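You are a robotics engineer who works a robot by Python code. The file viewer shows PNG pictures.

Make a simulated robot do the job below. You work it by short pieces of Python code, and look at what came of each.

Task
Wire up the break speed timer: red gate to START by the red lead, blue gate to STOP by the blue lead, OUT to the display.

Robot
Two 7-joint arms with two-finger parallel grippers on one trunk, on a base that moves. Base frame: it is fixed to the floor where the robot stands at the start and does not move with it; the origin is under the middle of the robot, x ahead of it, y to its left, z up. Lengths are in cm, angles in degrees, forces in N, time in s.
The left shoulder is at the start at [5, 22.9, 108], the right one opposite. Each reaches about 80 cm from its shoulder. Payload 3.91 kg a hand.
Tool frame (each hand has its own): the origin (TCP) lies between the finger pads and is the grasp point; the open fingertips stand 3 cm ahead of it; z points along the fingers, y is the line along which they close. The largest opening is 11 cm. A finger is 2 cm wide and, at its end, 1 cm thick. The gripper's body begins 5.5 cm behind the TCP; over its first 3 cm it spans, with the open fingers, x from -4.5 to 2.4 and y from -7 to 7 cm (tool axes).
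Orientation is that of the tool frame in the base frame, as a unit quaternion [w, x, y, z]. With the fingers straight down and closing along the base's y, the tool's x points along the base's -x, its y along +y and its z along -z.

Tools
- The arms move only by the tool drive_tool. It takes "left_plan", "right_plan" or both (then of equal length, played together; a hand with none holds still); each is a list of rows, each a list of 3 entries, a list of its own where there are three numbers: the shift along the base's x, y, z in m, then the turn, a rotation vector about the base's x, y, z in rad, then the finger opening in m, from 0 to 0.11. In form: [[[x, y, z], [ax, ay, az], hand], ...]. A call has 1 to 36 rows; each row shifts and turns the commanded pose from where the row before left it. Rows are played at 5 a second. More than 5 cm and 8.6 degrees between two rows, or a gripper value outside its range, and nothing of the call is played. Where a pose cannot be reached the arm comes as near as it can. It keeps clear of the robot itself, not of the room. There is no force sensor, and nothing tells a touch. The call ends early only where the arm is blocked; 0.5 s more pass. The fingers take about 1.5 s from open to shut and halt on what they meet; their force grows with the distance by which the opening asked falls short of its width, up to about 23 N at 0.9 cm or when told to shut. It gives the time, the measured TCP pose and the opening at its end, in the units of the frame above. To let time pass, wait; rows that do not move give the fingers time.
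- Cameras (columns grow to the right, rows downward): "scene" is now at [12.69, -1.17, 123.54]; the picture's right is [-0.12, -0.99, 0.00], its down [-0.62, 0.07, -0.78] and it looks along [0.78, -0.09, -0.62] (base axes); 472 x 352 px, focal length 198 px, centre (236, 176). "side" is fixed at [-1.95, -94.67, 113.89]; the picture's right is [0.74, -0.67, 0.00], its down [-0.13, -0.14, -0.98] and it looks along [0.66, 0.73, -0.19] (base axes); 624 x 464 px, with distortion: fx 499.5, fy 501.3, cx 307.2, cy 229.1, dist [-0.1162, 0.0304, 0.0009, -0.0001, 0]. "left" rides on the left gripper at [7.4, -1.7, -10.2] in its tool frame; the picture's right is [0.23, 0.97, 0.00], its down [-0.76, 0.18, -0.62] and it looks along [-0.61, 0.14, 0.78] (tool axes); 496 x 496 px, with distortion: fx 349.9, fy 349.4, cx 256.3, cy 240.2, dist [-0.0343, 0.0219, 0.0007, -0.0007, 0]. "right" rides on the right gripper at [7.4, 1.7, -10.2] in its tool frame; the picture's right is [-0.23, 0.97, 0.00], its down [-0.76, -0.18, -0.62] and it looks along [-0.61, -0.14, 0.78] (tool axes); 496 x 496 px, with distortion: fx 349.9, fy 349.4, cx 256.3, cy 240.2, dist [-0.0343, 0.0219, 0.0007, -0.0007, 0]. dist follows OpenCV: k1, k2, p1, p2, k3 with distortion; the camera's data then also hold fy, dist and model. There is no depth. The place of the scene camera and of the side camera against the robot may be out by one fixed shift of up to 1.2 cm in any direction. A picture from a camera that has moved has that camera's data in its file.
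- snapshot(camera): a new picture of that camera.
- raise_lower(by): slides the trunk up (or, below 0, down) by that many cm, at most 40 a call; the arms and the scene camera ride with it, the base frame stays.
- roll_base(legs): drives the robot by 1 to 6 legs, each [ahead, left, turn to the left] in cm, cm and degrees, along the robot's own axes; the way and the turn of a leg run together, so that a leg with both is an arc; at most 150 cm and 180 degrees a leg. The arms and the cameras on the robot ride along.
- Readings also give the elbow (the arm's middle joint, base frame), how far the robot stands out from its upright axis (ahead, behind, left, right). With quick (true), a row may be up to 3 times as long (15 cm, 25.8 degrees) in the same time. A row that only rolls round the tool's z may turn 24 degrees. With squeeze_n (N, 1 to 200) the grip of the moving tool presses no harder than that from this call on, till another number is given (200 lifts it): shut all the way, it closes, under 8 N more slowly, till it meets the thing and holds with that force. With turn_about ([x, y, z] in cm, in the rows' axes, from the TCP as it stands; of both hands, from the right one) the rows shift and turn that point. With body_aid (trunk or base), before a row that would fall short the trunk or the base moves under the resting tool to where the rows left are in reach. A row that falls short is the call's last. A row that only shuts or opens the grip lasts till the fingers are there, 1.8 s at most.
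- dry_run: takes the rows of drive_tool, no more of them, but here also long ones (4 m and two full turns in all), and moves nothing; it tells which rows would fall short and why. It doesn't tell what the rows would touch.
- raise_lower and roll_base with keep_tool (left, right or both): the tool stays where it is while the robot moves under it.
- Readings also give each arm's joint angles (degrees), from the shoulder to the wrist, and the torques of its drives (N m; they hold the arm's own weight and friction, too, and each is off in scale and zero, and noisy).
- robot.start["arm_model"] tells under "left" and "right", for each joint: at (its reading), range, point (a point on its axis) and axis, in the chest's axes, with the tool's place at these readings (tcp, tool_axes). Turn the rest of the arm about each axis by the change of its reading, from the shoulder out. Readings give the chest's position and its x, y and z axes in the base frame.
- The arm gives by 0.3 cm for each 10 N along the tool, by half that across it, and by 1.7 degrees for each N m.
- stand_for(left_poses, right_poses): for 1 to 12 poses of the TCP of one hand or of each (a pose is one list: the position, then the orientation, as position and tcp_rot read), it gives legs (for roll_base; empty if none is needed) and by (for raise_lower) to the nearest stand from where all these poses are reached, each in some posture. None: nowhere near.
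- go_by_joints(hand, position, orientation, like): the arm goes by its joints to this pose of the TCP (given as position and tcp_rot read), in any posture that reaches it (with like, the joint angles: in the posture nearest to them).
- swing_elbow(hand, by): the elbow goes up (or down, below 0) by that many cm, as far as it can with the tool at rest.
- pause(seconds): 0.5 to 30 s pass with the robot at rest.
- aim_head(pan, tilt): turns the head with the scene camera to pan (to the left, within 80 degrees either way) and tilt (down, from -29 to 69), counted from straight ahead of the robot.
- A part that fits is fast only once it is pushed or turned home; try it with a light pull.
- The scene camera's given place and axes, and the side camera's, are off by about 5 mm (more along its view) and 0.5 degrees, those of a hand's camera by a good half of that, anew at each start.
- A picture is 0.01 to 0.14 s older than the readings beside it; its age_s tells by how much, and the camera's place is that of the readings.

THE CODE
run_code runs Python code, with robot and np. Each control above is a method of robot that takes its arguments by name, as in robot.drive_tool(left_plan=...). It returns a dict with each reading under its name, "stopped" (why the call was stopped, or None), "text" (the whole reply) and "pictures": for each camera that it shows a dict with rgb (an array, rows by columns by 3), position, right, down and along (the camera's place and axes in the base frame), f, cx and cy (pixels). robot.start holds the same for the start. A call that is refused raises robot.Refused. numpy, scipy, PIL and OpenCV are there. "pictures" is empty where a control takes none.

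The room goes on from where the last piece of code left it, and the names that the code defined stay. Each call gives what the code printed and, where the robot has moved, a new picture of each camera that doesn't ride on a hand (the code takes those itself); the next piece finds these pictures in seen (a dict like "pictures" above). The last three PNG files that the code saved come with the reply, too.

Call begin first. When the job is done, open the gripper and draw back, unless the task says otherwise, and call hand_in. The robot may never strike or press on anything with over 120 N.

Request:
begin()

```text
The code runs in /workdir/runs/start0.
time: 0.0
left_position: [46.35, 33.61, 105.23]
left_tcp_rot: [-0.001, 0.0, 1.0, 0.0]
left_width: 11.01
left_joint angles: [98.3, 57.1, -71.7, 90.8, 95.4, -115.2, 35.7]
left_joint torques: [13.66, -0.82, 5.6, 0.99, 0.02, 0.0, 0.03]
left_elbow: [23.12, 48.18, 111.36]
right_position: [34.39, -7.72, 107.18]
right_tcp_rot: [0.0, 0.0, 1.0, 0.0]
right_width: 10.98
right_joint angles: [97.8, 25.5, -62.8, 111.3, -70.8, 115.2, -88.1]
right_joint torques: [9.76, 0.59, 4.06, -1.67, 0.19, -0.11, 0.17]
right_elbow: [33.43, -34.67, 112.71]
trunk travel left (down, up): [-30.0, 20.3]
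robot x, y, heading: [-0.09, 0.11, 0.1]
stands out: [51.1, 29.5, 54.6, 41.3]
chest position: [0.05, -0.08, 107.96]
chest axes: [[1.0, 0.0, 0.0], [0.0, 1.0, 0.0], [0.0, 0.0, 1.0]]
head pan, tilt: [-6.8, 38.4]
at 0 s; pictures: scene, side
```

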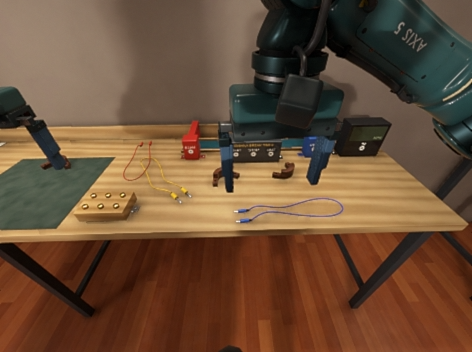

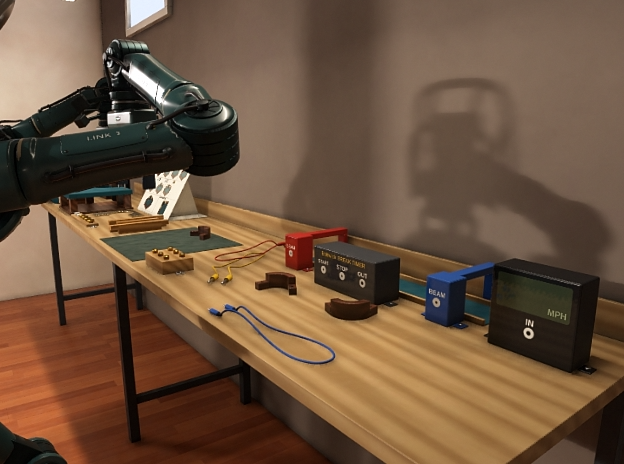

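```python
import numpy as np, cv2
from PIL import Image
s=robot.start
print(s.keys())
for k,v in s.items():
    if k not in('pictures','text'): print(k,v)
for k,v in s['pictures'].items(): print(k,{a:(b if a!='rgb' else b.shape) for a,b in v.items()})
def save(p,name,scale=2,crop=None):
    im=p['rgb'] if isinstance(p,dict) else p
    if crop: im=im[crop[1]:crop[3],crop[0]:crop[2]]
    Image.fromarray(im).resize((int(im.shape[1]*scale),int(im.shape[0]*scale)),Image.BICUBIC).save(name)
r=robot.snapshot(camera='right');print(r.keys()); pr=r['pictures']['right']
print({a:(b if a!='rgb' else b.shape) for a,b in pr.items()})
save(pr,'r.png')
pl=robot.snapshot(camera='left')['pictures']['left'];save(pl,'l.png')
save(s['pictures']['side'],'s.png',3,(130,200,624,400))
```

```text
dict_keys(['stopped', 'text', 'time', 'left_position', 'left_tcp_rot', 'left_width', 'left_joint angles', 'left_joint torques', 'left_elbow', 'right_position', 'right_tcp_rot', 'right_width', 'right_joint angles', 'right_joint torques', 'right_elbow', 'trunk travel left (down, up)', 'robot x, y, heading', 'stands out', 'chest position', 'chest axes', 'head pan, tilt', 'pictures', 'arm_model'])
stopped None
time 0.0
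left_position [46.35, 33.61, 105.23]
left_tcp_rot [-0.001, 0.0, 1.0, 0.0]
left_width 11.01
left_joint angles [98.3, 57.1, -71.7, 90.8, 95.4, -115.2, 35.7]
left_joint torques [13.66, -0.82, 5.6, 0.99, 0.02, 0.0, 0.03]
left_elbow [23.12, 48.18, 111.36]
right_position [34.39, -7.72, 107.18]
right_tcp_rot [0.0, 0.0, 1.0, 0.0]
right_width 10.98
right_joint angles [97.8, 25.5, -62.8, 111.3, -70.8, 115.2, -88.1]
right_joint torques [9.76, 0.59, 4.06, -1.67, 0.19, -0.11, 0.17]
right_elbow [33.43, -34.67, 112.71]
trunk travel left (down, up) [-30.0, 20.3]
robot x, y, heading [-0.09, 0.11, 0.1]
stands out [51.1, 29.5, 54.6, 41.3]
chest position [0.05, -0.08, 107.96]
chest axes [[1.0, 0.0, 0.0], [0.0, 1.0, 0.0], [0.0, 0.0, 1.0]]
head pan, tilt [-6.8, 38.4]
arm_model {'left': {'at': [98.33, 57.07, -71.68, 90.78, 95.37, -115.17, 35.67], 'range': [[-66.0, 170.0], [-23.0, 147.0], [-147.0, 147.0], [2.0, 144.0], [-164.0, 164.0], [-115.0, 115.0], [-172.0, 172.0]], 'point': [[5.0, 16.46, 0.0], [5.0, 22.9, 0.0], [10.0, 30.71, 0.73], [23.16, 47.89, 3.29], [31.32, 44.49, 7.54], [46.32, 33.73, 16.22], [46.32, 33.73, 10.72]], 'axis': [[0.0, -1.0, 0.0], [-0.1448, 0.0, 0.9895], [-0.5378, -0.8394, -0.0787], [0.3985, -0.1708, -0.9011], [-0.7355, 0.5274, -0.4252], [-0.5828, -0.8126, 0.0002], [0.0002, 0.0001, 1.0]], 'slides': [False, False, False, False, False, False, False], 'tcp': [46.32, 33.73, -2.78], 'tool_axes': [[-1.0, -0.0003, 0.0002], [-0.0003, 1.0, -0.0001], [-0.0002, -0.0001, -1.0]]}, 'right': {'at': [97.77, 25.47, -62.84, 111.31, -70.83, 115.16, -88.12], 'range': [[-66.0, 170.0], [-23.0, 147.0], [-147.0, 147.0], [2.0, 144.0], [-164.0, 164.0], [-115.0, 115.0], [-172.0, 172.0]], 'point': [[5.0, -16.46, 0.0], [5.0, -22.9, 0.0], [13.32, -26.9, 1.14], [33.37, -34.62, 4.79], [34.98, -26.16, 9.47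], [34.38, -7.7, 18.15], [34.38, -7.7, 12.65]], 'axis': [[0.0, -1.0, 0.0], [0.1352, 0.0, -0.9908], [0.8945, -0.43, 0.1221], [-0.3148, -0.4122, 0.855], [-0.0294, 0.9046, 0.4253], [-0.9995, -0.0326, 0.0003], [-0.0003, 0.0001, -1.0]], 'slides': [False, False, False, False, False, False, False], 'tcp': [34.37, -7.7, -0.85], 'tool_axes': [[-1.0, 0.0001, 0.0003], [0.0001, 1.0, 0.0001], [-0.0003, 0.0001, -1.0]]}}
scene {'position': array([ 12.69,  -1.17, 123.54]), 'right': array([-0.1189, -0.9929,  0.    ]), 'down': array([-0.6164,  0.0738, -0.784 ]), 'along': array([ 0.7784, -0.0932, -0.6208]), 'f': 197.8, 'cx': 236.0, 'cy': 176.0, 'age_s': 0.032, 'rgb': (352, 472, 3)}
right {'position': array([ 26.84,  -6.03, 117.53]), 'right': array([ 0.2278,  0.9737, -0.0015]), 'down': array([ 0.7619, -0.1773,  0.623 ]), 'along': array([ 0.6063, -0.1431, -0.7823]), 'f': 349.9, 'cx': 256.3, 'cy': 240.2, 'fy': 349.4, 'dist': array([-0.0343,  0.0219,  0.0007, -0.0007,  0.    ]), 'model': 'radial', 'age_s': 0.021, 'rgb': (496, 496, 3)}
left {'position': array([ 38.8 ,  32.09, 115.47]), 'right': array([-2.264e-01,  9.741e-01, -6.000e-04]), 'down': array([0.7618, 0.1774, 0.623 ]), 'along': array([ 0.607 ,  0.1406, -0.7822]), 'f': 349.9, 'cx': 256.3, 'cy': 240.2, 'fy': 349.4, 'dist': array([-0.0343,  0.0219,  0.0007, -0.0007,  0.    ]), 'model': 'radial', 'age_s': 0.019, 'rgb': (496, 496, 3)}
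side {'position': array([ -1.95, -94.67, 113.89]), 'right': array([ 0.7432, -0.6691,  0.    ]), 'down': array([-0.1277, -0.1418, -0.9816]), 'along': array([ 0.6568,  0.7295, -0.1909]), 'f': 499.5, 'cx': 307.2, 'cy': 229.1, 'fy': 501.3, 'dist': array([-1.162e-01,  3.040e-02,  9.000e-04, -1.000e-04,  0.000e+00]), 'model': 'radial', 'age_s': 0.106, 'rgb': (464, 624, 3)}
dict_keys(['stopped', 'text', 'taken', 'pictures'])
{'position': array([ 26.84,  -6.03, 117.53]), 'right': array([ 0.2278,  0.9737, -0.0015]), 'down': array([ 0.7619, -0.1773,  0.623 ]), 'along': array([ 0.6063, -0.1431, -0.7823]), 'f': 349.9, 'cx': 256.3, 'cy': 240.2, 'fy': 349.4, 'dist': array([-0.0343,  0.0219,  0.0007, -0.0007,  0.    ]), 'model': 'radial', 'age_s': 0.021, 'rgb': (496, 496, 3)}
at 0 s; pictures: r.png, l.png, s.png
```

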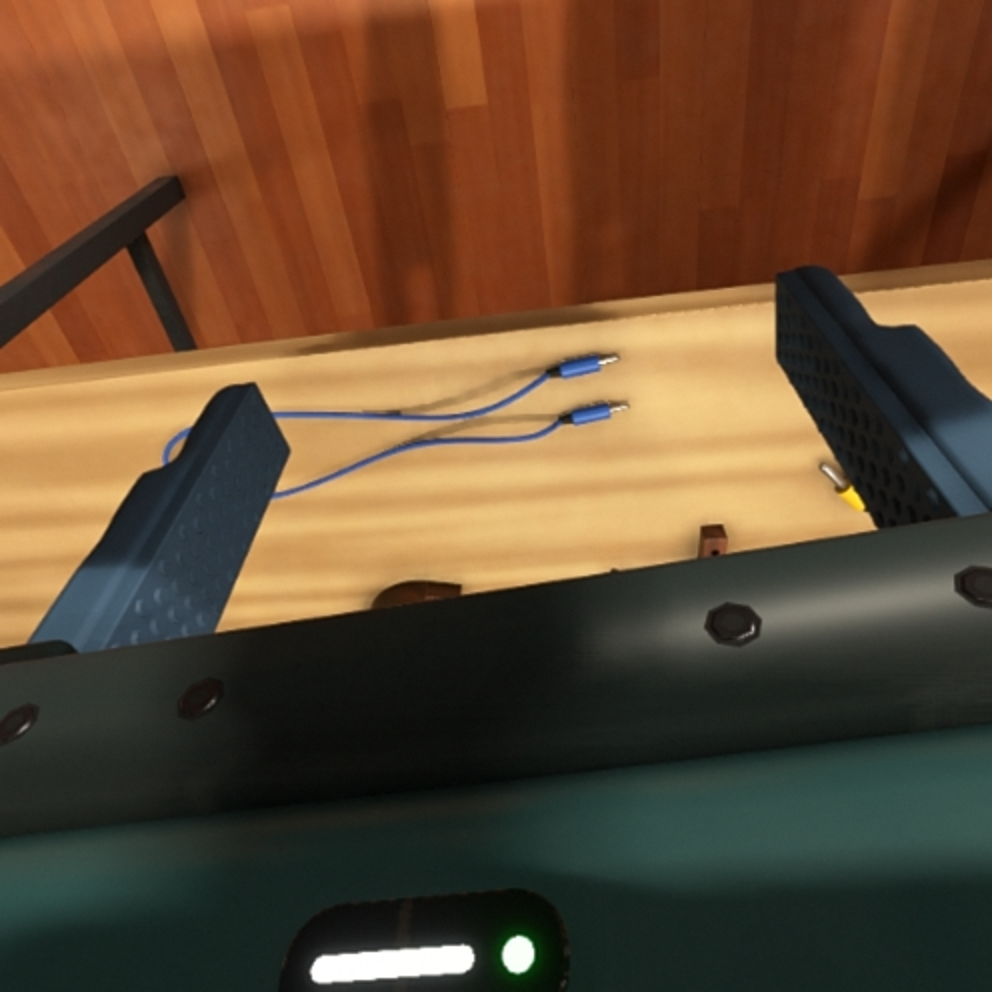

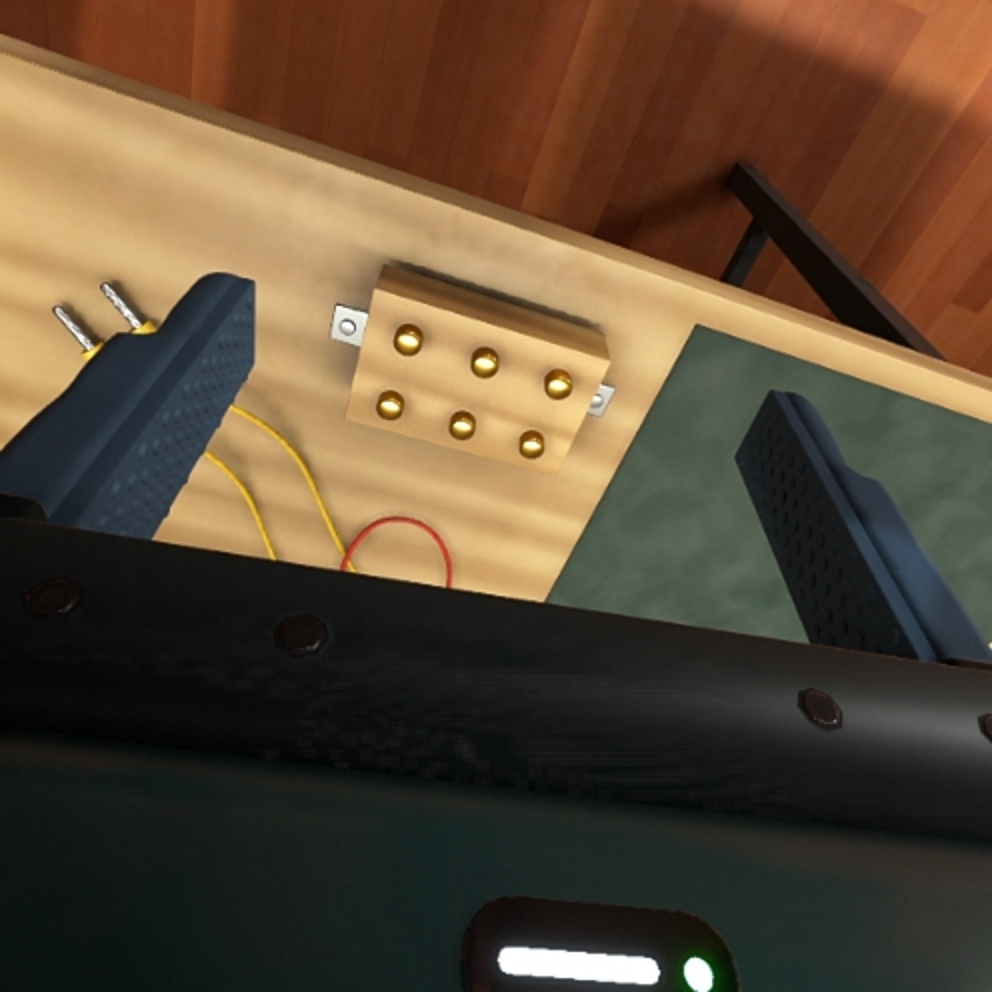

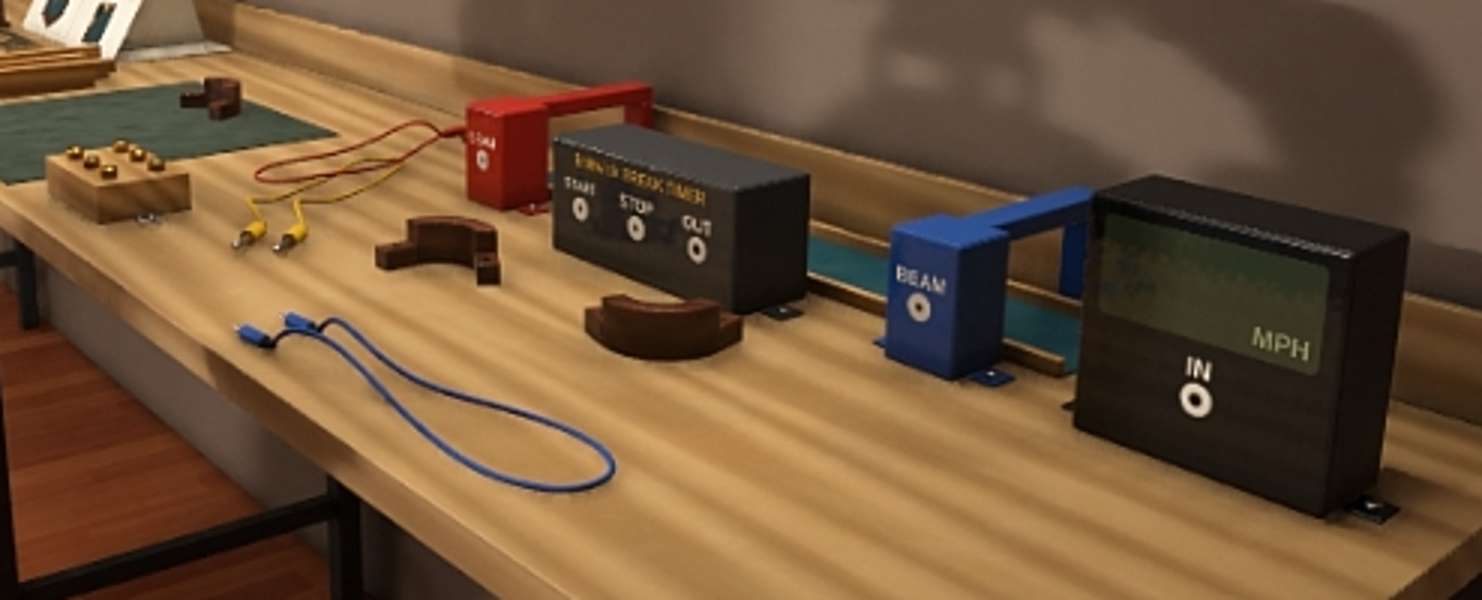

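```python
from scipy.spatial.transform import Rotation as R
def K(p): return np.array([[p['f'],0,p['cx']],[0,p.get('fy',p['f']),p['cy']],[0,0,1.]])
def D(p): return np.array(p.get('dist',np.zeros(5)),float)
def ray(p,uv):
    x=cv2.undistortPoints(np.array([[uv]],float),K(p),D(p))[0,0]
    d=p['right']*x[0]+p['down']*x[1]+p['along']
    return np.array(p['position'],float),d/np.linalg.norm(d)
def proj(p,X):
    X=np.atleast_2d(X)-p['position']
    c=np.stack([X@p['right'],X@p['down'],X@p['along']],1)
    return cv2.projectPoints(c,np.zeros(3),np.zeros(3),K(p),D(p))[0][:,0].squeeze()
def tri(*obs):
    A=np.zeros((3,3));b=np.zeros(3);rs=[]
    for p,uv in obs:
        o,d=ray(p,uv);M=np.eye(3)-np.outer(d,d);A+=M;b+=M@o;rs.append((o,M))
    X=np.linalg.solve(A,b)
    return X.round(2),[round(float(np.linalg.norm(M@(X-o))),2) for o,M in rs]
def onz(p,uv,z):
    o,d=ray(p,uv);return (o+d*(z-o[2])/d[2]).round(2)
S0=s['pictures']
def sd(u,v): return (130+u/3-.33,200+v/3-.33)
print('blue1',tri((pr,(289.5,183)),(S0['side'],sd(253,335)),(S0['scene'],(245,221))))
print('blue2',tri((pr,(295.5,206.5)),(S0['side'],sd(298,322)),(S0['scene'],(243,211))))
print('red sock',tri((S0['side'],sd(483,160)),(S0['scene'],(189.5,152))))
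print('start',tri((S0['side'],sd(581,208)),(S0['scene'],(236,154))))
print('out',tri((S0['side'],sd(697,248)),(S0['scene'],(270.5,154))))
print('in',tri((S0['side'],sd(1196,400)),(S0['scene'],(362,148))))
save(S0['scene'],'s.png',4,(60,100,420,250))
```

```text
blue1 (array([49.81, -7.67, 76.96]), [0.66, 0.12, 0.63])
blue2 (array([53.63, -7.57, 77.01]), [0.73, 0.12, 0.69])
red sock (array([85.52,  9.61, 80.4 ]), [0.27, 0.27])
start (array([80.3 , -9.26, 80.92]), [0.03, 0.03])
out (array([ 78.89, -23.17,  80.87]), [0.07, 0.07])
in (array([ 78.03, -62.12,  81.1 ]), [0.23, 0.23])
at 0 s; pictures: s.png
```

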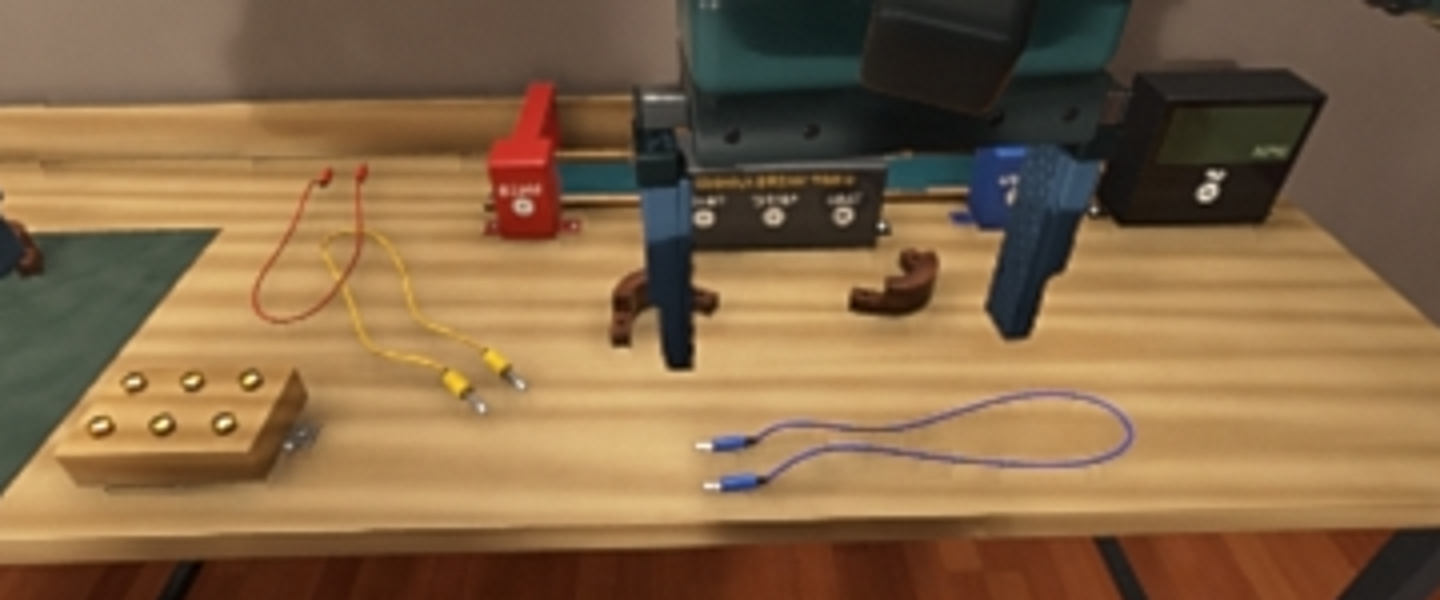

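```python
ST=dict(s)
def upd(r):
    for k,v in r.items():
        if k not in('pictures',): ST[k]=v
    if r.get('stopped'): print('STOPPED:',r['stopped'])
    return r
def q2R(q): return R.from_quat([q[1],q[2],q[3],q[0]])
def R2q(r): x,y,z,w=r.as_quat(); return [float(w),float(x),float(y),float(z)]
def ori(psi,th,roll=0):
    ps,t=np.radians([psi,th])
    z=np.array([np.sin(t)*np.cos(ps),np.sin(t)*np.sin(ps),-np.cos(t)]);y=np.array([-np.sin(ps),np.cos(ps),0])
    r=R.from_matrix(np.stack([np.cross(y,z),y,z],1))
    return R.from_rotvec(np.radians(roll)*np.array([np.cos(ps),np.sin(ps),0]))*r
def pose(h): return np.array(ST[h+'_position'],float),q2R(ST[h+'_tcp_rot'])
W={'left':0.11,'right':0.11}
def mkrows(p0,r0,p1,r1,w,step=3.0,astep=7.0,n=None):
    dp=np.array(p1,float)-p0; rv=(r1*r0.inv()).as_rotvec()
    if n is None: n=max(1,int(np.ceil(np.linalg.norm(dp)/step)),int(np.ceil(np.degrees(np.linalg.norm(rv))/astep)))
    return [[list(map(float,dp/n/100)),list(map(float,rv/n)),float(w)] for _ in range(n)]
def show(h):
    p,r=pose(h);m=r.as_matrix()
    print(h,p,'psi %.1f tilt %.1f yz %.1f'%(np.degrees(np.arctan2(-m[0,1],m[1,1])),np.degrees(np.arccos(-m[2,2])),np.degrees(np.arcsin(m[2,1]))),'w',ST[h+'_width'],'q',ST[h+'_joint angles'],'elb',ST[h+'_elbow'],'t',ST['time'])
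def path(h,wps,w=None,step=3.0,astep=7.0):
    p0,r0=pose(h);rows=[]
    w=W[h] if w is None else w
    for p1,r1 in wps:
        p1=p0 if p1 is None else np.array(p1,float); r1=r0 if r1 is None else r1
        rows+=mkrows(p0,r0,p1,r1,w,step,astep);p0,r0=p1,r1
    return rows
def go(h,wps,w=None,step=3.0,astep=7.0,quiet=False,**kw):
    if w is not None: W[h]=w
    rows=path(h,wps,W[h],step,astep)
    for i in range(0,len(rows),36):
        r=upd(robot.drive_tool(**{h+'_plan':rows[i:i+36]},**kw))
        if r['stopped']: print(r['text']);break
    if not quiet: show(h)
    return r
def dry(h,wps):
    p0,r0=pose(h);rows=[]
    for p1,r1 in wps:
        rows+=mkrows(p0,r0,p1,r1,W[h],n=1);p0,r0=np.array(p1,float),r1
    r=robot.dry_run(**{h+'_plan':rows});print(r['text']);return r
def snap(c): return robot.snapshot(camera=c)['pictures'][c]
r=go('right',[([38,-35,107],ori(0,0))])
print(r['text'])
upd(robot.aim_head(pan=0,tilt=65)); a=snap('scene'); save(a,'a.png',2.5)
upd(robot.aim_head(pan=-5,tilt=35)); b=snap('scene'); save(b,'b.png',3)
```

```text
right [ 37.98 -35.08 106.93] psi -0.0 tilt 0.2 yz 0.1 w 10.98 q [112.1, 70.1, -82.3, 107.0, -73.2, 114.5, -139.0] elb [16.49, -51.43, 112.74] t 2.5
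time: 2.5
left_position: [46.35, 33.61, 105.22]
left_tcp_rot: [-0.001, 0.0, 1.0, 0.0]
left_width: 11.01
left_joint angles: [98.3, 57.1, -71.7, 90.9, 95.3, -115.1, 35.7]
left_joint torques: [13.53, -0.68, 5.57, 0.62, 0.02, -0.03, 0.0]
left_elbow: [22.87, 47.88, 111.41]
right_position: [37.98, -35.08, 106.93]
right_tcp_rot: [-0.001, 0.0, 1.0, 0.001]
right_width: 10.98
right_joint angles: [112.1, 70.1, -82.3, 107.0, -73.2, 114.5, -139.0]
right_joint torques: [7.45, -2.94, 4.41, -2.64, 0.05, 0.03, 0.24]
right_elbow: [16.49, -51.43, 112.74]
right joints allow a turn about the tool's z of: [310.0, -30.0]
trunk travel left (down, up): [-30.0, 20.3]
robot x, y, heading: [-0.09, 0.11, 0.1]
stands out: [51.1, 29.5, 54.6, 57.7]
chest position: [0.06, -0.08, 108.01]
chest axes: [[1.0, 0.0, -0.0001], [0.0, 1.0, 0.0], [0.0001, 0.0, 1.0]]
head pan, tilt: [-6.8, 38.4]
at 5 s; pictures: scene, side, a.png, b.png
```

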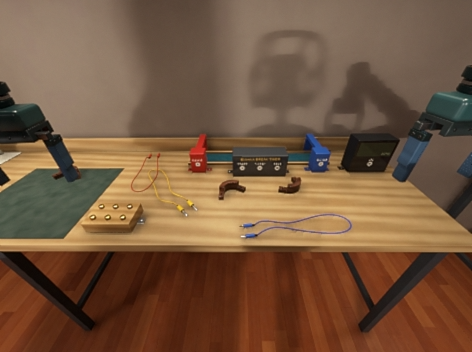

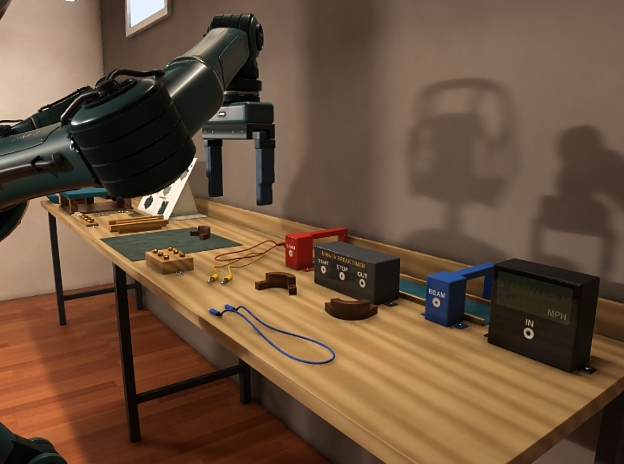

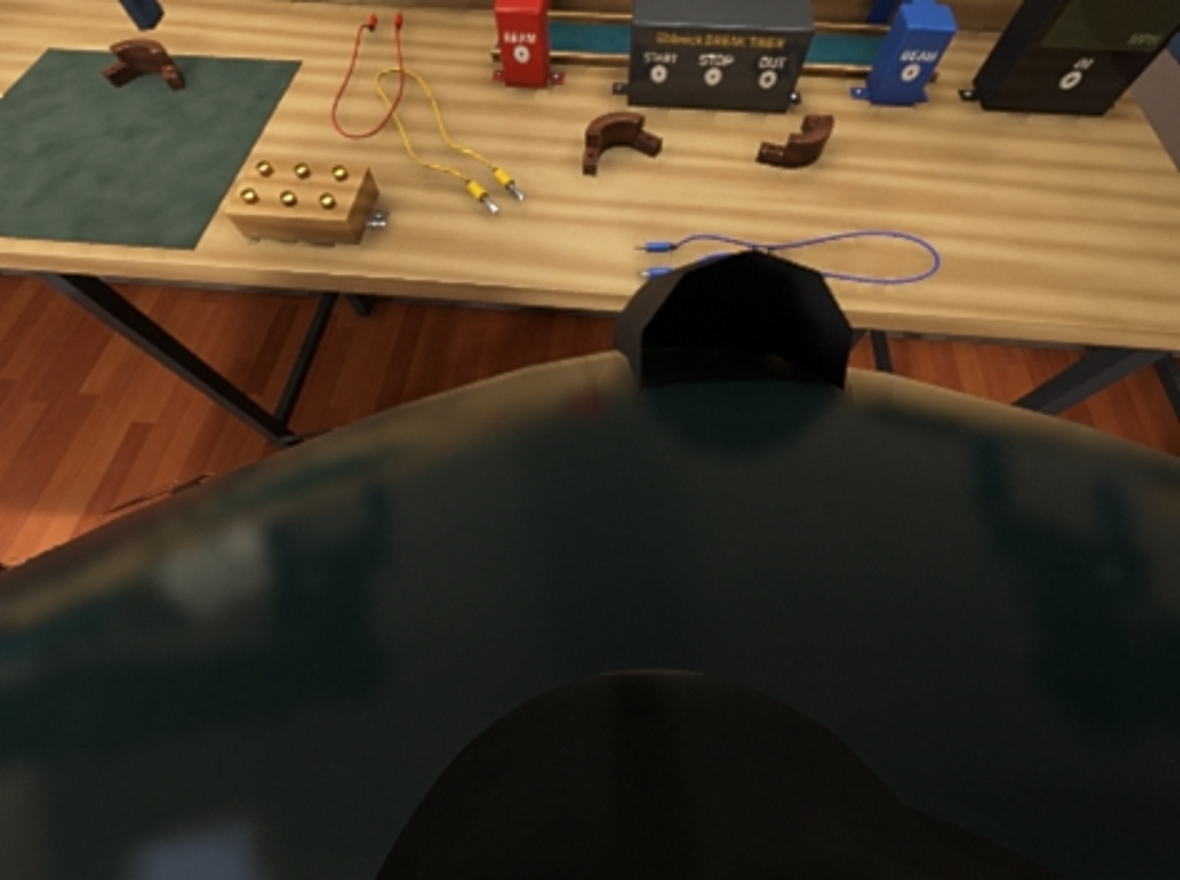

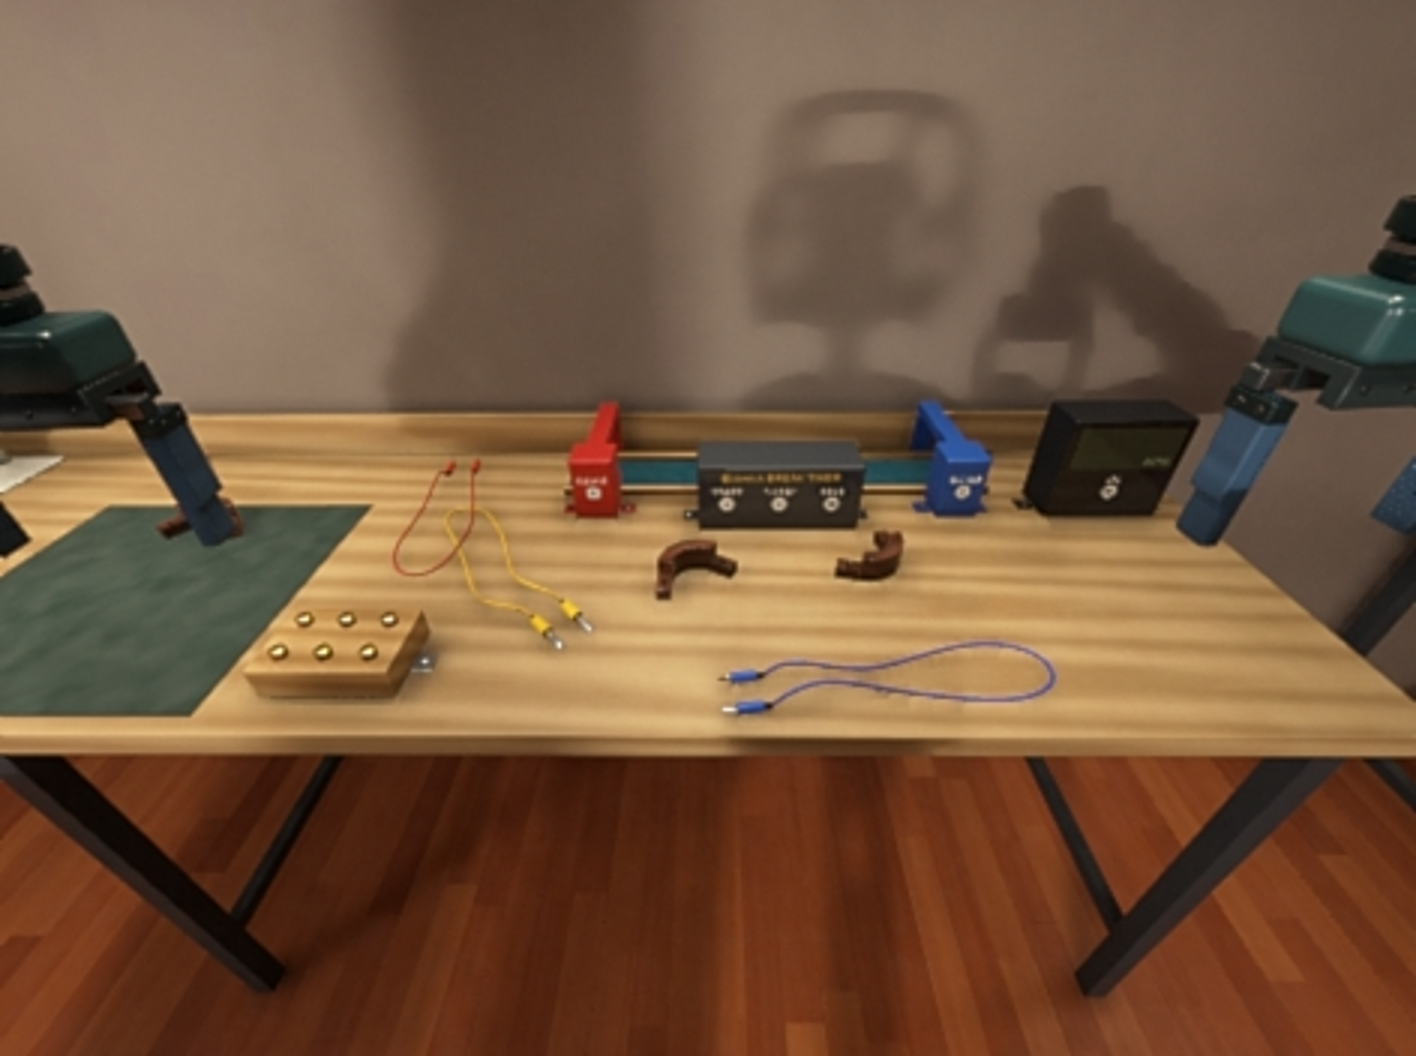

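```python
def u3(u,v,k=3,o=(0,0)): return (o[0]+(u+.5)/k-.5,o[1]+(v+.5)/k-.5)
for n,uv,z in [('edgeL',(100,735),76.3),('edgeR',(1300,740),76.3),('legL',(270,990),0),('legR',(1095,995),0),('red1',(450,467),77),('red2',(475,466),77),('redloop',(420,575),76.5),('y1',(541,626),77),('y2',(570,609),77),('yloop',(465,510),76.5),('b1',(750,707),77),('b2',(743,676),77),('bloop',(1055,675),76.5),('c1a',(663,595),76.3),('c1b',(733,575),76.3),('c2a',(840,577),76.3),('c2b',(897,545),77.5),('timerL',(698,526),76.3),('timerR',(855,526),76.3),('redL',(575,516),76.3),('redR',(616,516),76.3),('blueL',(936,514),76.3),('dispL',(1050,513),76.3),('dispR',(1152,513),76.3),('back',(500,453),76.3),('blk',(394,697),76.3)]:
    print(n,onz(b,u3(*uv),z))
print(robot.stand_for(left_poses=[[[90,31,79],R2q(ori(0,30))],[[81,10,83],R2q(ori(-5,30))],[[76,-9,83],R2q(ori(-5,30))]])['text'])
```

```text
edgeL [52.43 53.21 76.3 ]
edgeR [ 42.16 -58.76  76.3 ]
legL [57.78 71.46 -0.  ]
legR [ 44.76 -70.27   0.  ]
red1 [101.37  33.83  77.  ]
red2 [101.36  29.85  77.  ]
redloop [73.93 30.44 76.5 ]
y1 [62.83 13.76 77.  ]
y2 [65.38 10.8  77.  ]
yloop [88.81 28.51 76.5 ]
b1 [49.78 -8.06 77.  ]
b2 [53.69 -7.9  77.  ]
bloop [ 51.45 -40.22  76.5 ]
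c1a [ 6.77e+01 -2.00e-02  7.63e+01]
c1b [70.76 -8.94 76.3 ]
c2a [ 69.19 -22.34  76.3 ]
c2b [ 73.62 -31.07  77.5 ]
timerL [82.02 -5.3  76.3 ]
timerR [ 80.09 -27.47  76.3 ]
redL [86.11 12.32 76.3 ]
redR [85.6   6.38 76.3 ]
blueL [ 82.08 -40.14  76.3 ]
dispL [ 80.9  -56.87  76.3 ]
dispR [ 79.61 -71.75  76.3 ]
back [107.01  27.1   76.3 ]
blk [54.63 27.19 76.3 ]
Traceback (most recent call last):
  File "code4", line 5, in <module>
    print(robot.stand_for(left_poses=[[[90,31,79],R2q(ori(0,30))],[[81,10,83],R2q(ori(-5,30))],[[76,-9,83],R2q(ori(-5,30))]])['text'])
          ~~~~~~~~~~~~~~~^^^^^^^^^^^^^^^^^^^^^^^^^^^^^^^^^^^^^^^^^^^^^^^^^^^^^^^^^^^^^^^^^^^^^^^^^^^^^^^^^^^^^^^^^^^^^^^^^^^^
Refused: a pose must be a list of 7 entries
at 5 s; pictures: none, as the robot has not moved
```

```python
def P7(p,r): return [float(x) for x in p]+R2q(r)
print(robot.stand_for(left_poses=[P7([100,31,79],ori(0,30)),P7([81,10,83],ori(-5,30)),P7([76,-9,83],ori(-5,30))])['text'])
print(robot.stand_for(left_poses=[P7([100,31,79],ori(0,30))])['text'])
print(robot.stand_for(right_poses=[P7([52,-9,79],ori(88,30)),P7([76,-16,83],ori(-5,30)),P7([76,-44,83],ori(-5,30))])['text'])
print(robot.stand_for(left_poses=[P7([64,12,79],ori(-140,30)),P7([76,-23,83],ori(-5,30))])['text'])
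```

```text
legs: [[30.0, 0.0, 0.0], [0.0, 0.0, -30.0]]
by: 0.0
legs: [[30.0, 0.0, 0.0], [0.0, 0.0, -30.0]]
by: 0.0
legs: [[15.0, -7.5, 0.0]]
by: 0.0
legs: [[22.5, -22.5, 0.0]]
by: 0.0
at 5 s; pictures: scene, side
```

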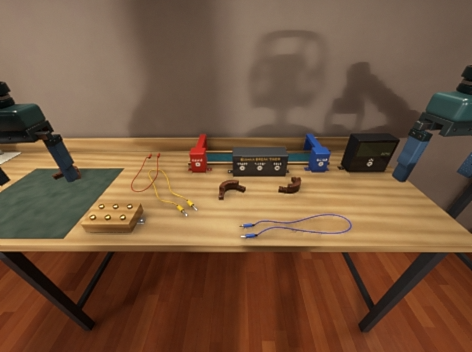

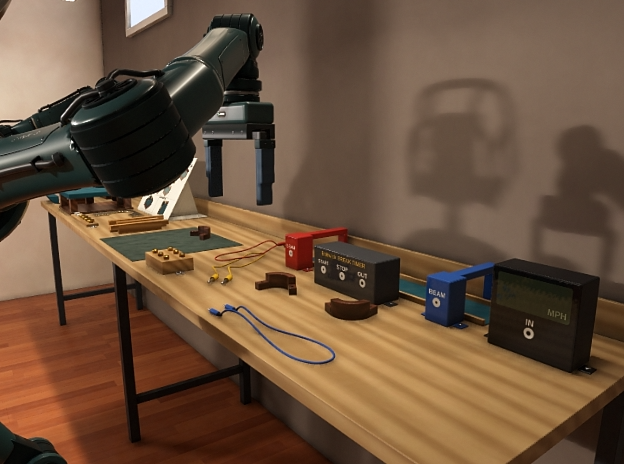

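```python
r=upd(robot.roll_base(legs=[[20,0,0]]));print(r['text'])
upd(robot.aim_head(pan=-5,tilt=42))
```

```text
time: 7.0
left_position: [66.55, 33.91, 105.28]
left_tcp_rot: [-0.001, -0.001, 1.0, 0.001]
left_width: 11.01
left_joint angles: [98.3, 57.1, -71.7, 90.8, 95.4, -115.1, 35.7]
left_joint torques: [13.59, -0.68, 5.56, 0.74, -0.01, 0.02, 0.02]
left_elbow: [43.07, 47.8, 111.13]
right_position: [58.35, -35.0, 107.01]
right_tcp_rot: [-0.001, -0.002, 1.0, 0.0]
right_width: 10.98
right_joint angles: [112.1, 70.0, -82.3, 107.0, -73.3, 114.6, -138.9]
right_joint torques: [7.55, -2.54, 4.57, -1.49, 0.14, -0.11, 0.17]
right_elbow: [36.89, -51.47, 113.04]
trunk travel left (down, up): [-30.1, 20.2]
robot x, y, heading: [19.93, 0.13, 0.1]
stands out: [51.1, 29.5, 54.6, 57.7]
chest position: [20.25, 0.07, 108.06]
chest axes: [[1.0, 0.0033, -0.0003], [-0.0033, 1.0, 0.0], [0.0003, 0.0, 1.0]]
head pan, tilt: [-5.0, 35.0]
at 8 s; pictures: scene, side
```

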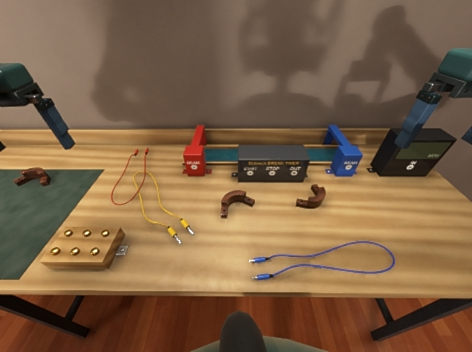

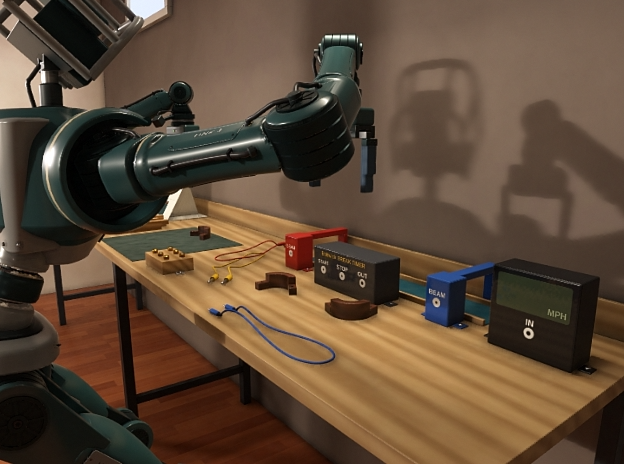

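```python
dry('left',[([86,31,90],ori(-5,30))])
dry('right',[([68,-16,92],ori(-5,35))])
go('left',[([86,31,90],ori(-5,30))])
go('right',[([68,-16,92],ori(-5,35))])
l1=snap('left');r1=snap('right');save(l1,'l.png');save(r1,'r.png')
```

```text
every row is in reach
every row is in reach
left [85.99 30.9  89.86] psi -4.9 tilt 30.2 yz 0.1 w 11.01 q [80.3, 43.5, -77.0, 70.4, 70.0, -65.4, 22.7] elb [48.94, 42.69, 104.97] t 10.5
right [ 67.96 -15.76  92.1 ] psi -5.2 tilt 35.2 yz 0.1 w 10.98 q [91.1, 45.5, -93.9, 122.6, -126.2, 83.1, -94.5] elb [48.6, -43.24, 109.48] t 12.9
at 13 s; pictures: scene, side, l.png, r.png
```

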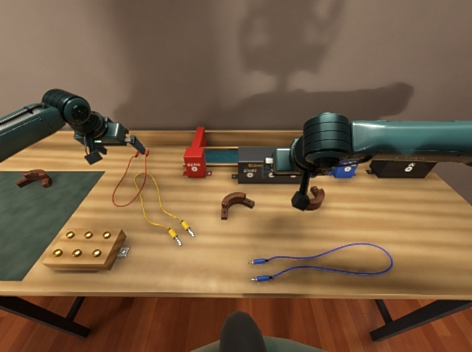

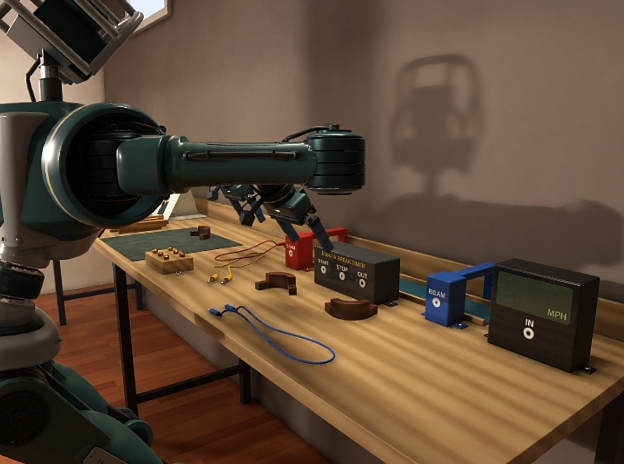

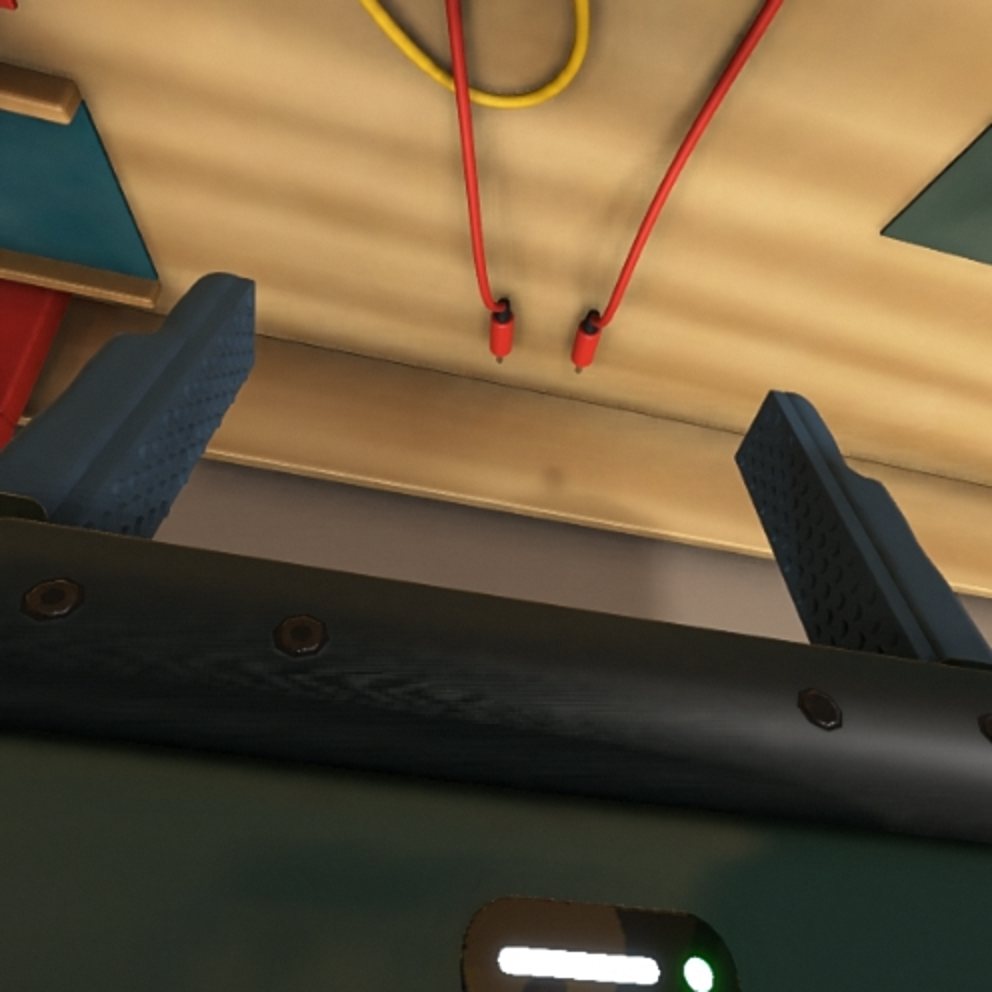

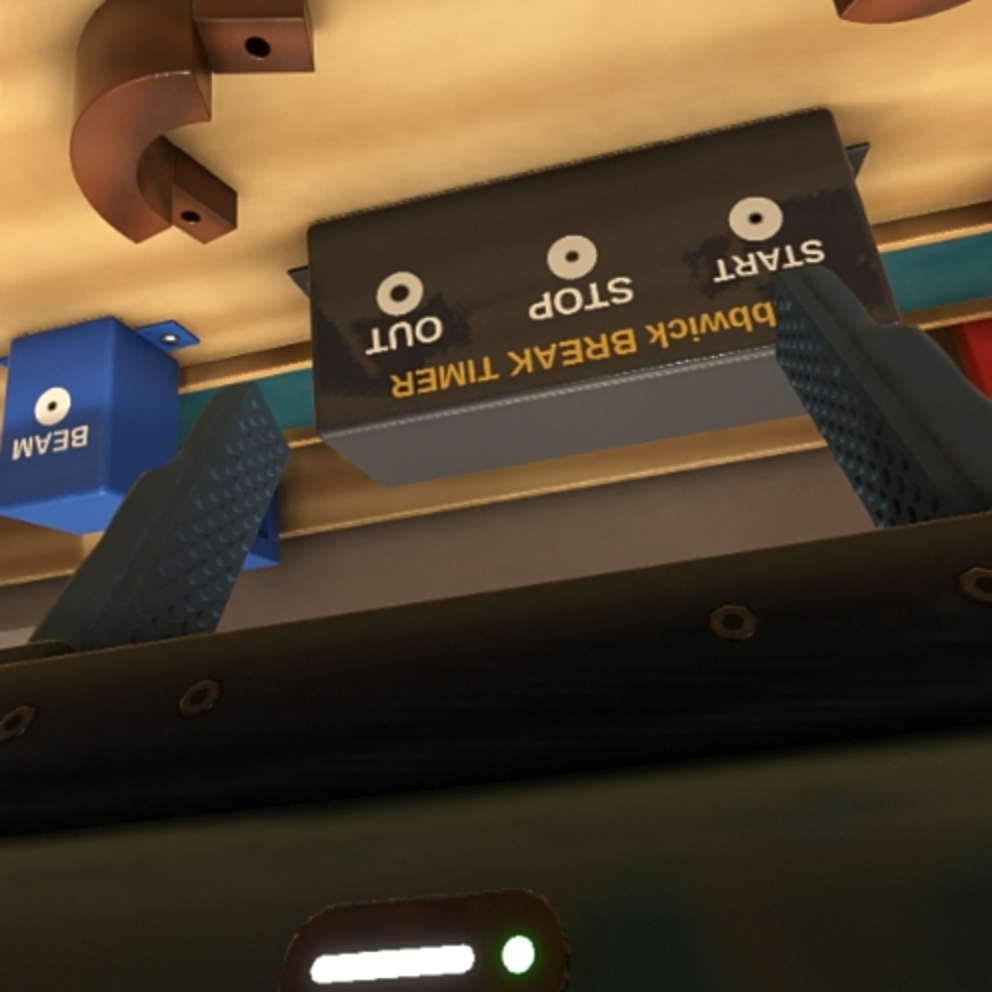

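```python
VIEWS={'right':[r1],'left':[l1]}
def snapv(h):
    p=snap(h);p['tool']=pose(h);VIEWS[h].append(p);return p
def mosaic(ps,name,cols=3,scale=1,rot=False):
    ims=[(p['rgb'] if isinstance(p,dict) else p) for p in ps]
    if rot: ims=[i[::-1,::-1] for i in ims]
    while len(ims)%cols: ims.append(np.zeros_like(ims[0]))
    save(np.vstack([np.hstack(ims[i:i+cols]) for i in range(0,len(ims),cols)]),name,scale)
L=[([72,-22,91],ori(25,35)),([73,-20,92],ori(45,25)),([70,-10,92],ori(-5,20)),([72,-8,90],ori(-35,40)),([70,-16,89],ori(-5,50)),([72,-16,92],ori(-5,35,20)),([72,-16,92],ori(-5,35,-15))]
dry('right',L)
for p,o in L:
    go('right',[(p,o)]);snapv('right')
mosaic(VIEWS['right'],'m.png',4,0.9)
```

```text
right hand would fall short: row 2 (row 2: joint 7 at its end (1 is at the shoulder); short by 0.4 cm and 4.0 degrees; another posture of the arm reaches the last pose; with body_aid the robot looks for a place from which the rows are in reach)
right [ 71.88 -22.03  90.82] psi 25.3 tilt 34.9 yz -0.1 w 10.98 q [89.7, 61.3, -93.2, 113.2, -109.8, 56.3, -147.0] elb [42.11, -49.01, 108.21] t 15.0
right [ 73.   -20.35  91.74] psi 41.4 tilt 26.7 yz -0.3 w 10.98 q [94.9, 54.5, -95.7, 102.7, -91.3, 61.3, -172.3] elb [44.84, -46.88, 109.67] t 16.4
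right [ 69.98 -10.06  92.16] psi -5.4 tilt 20.1 yz -0.2 w 10.98 q [101.3, 31.3, -99.9, 104.5, -101.4, 80.1, -99.8] elb [52.57, -37.13, 113.02] t 18.3
right [71.96 -7.91 90.01] psi -34.5 tilt 39.9 yz 0.4 w 10.98 q [99.5, 16.0, -106.9, 99.0, -118.4, 93.3, -60.5] elb [55.45, -29.35, 112.19] t 19.8
right [ 69.88 -16.1   88.96] psi -5.0 tilt 50.2 yz -0.2 w 10.98 q [104.4, 40.9, -120.4, 124.8, -146.1, 73.1, -73.8] elb [49.42, -41.81, 113.09] t 21.3
right [ 72.18 -16.05  92.06] psi -5.0 tilt 39.1 yz 19.8 w 10.98 q [107.4, 50.3, -113.5, 115.9, -117.3, 50.1, -90.3] elb [46.14, -45.51, 113.65] t 22.5
right [ 71.87 -15.97  91.95] psi -5.0 tilt 37.8 yz -14.8 w 10.98 q [113.0, 30.3, -119.8, 110.7, -115.2, 76.8, -94.6] elb [51.25, -36.67, 118.14] t 23.9
at 24 s; pictures: scene, side, m.png
```

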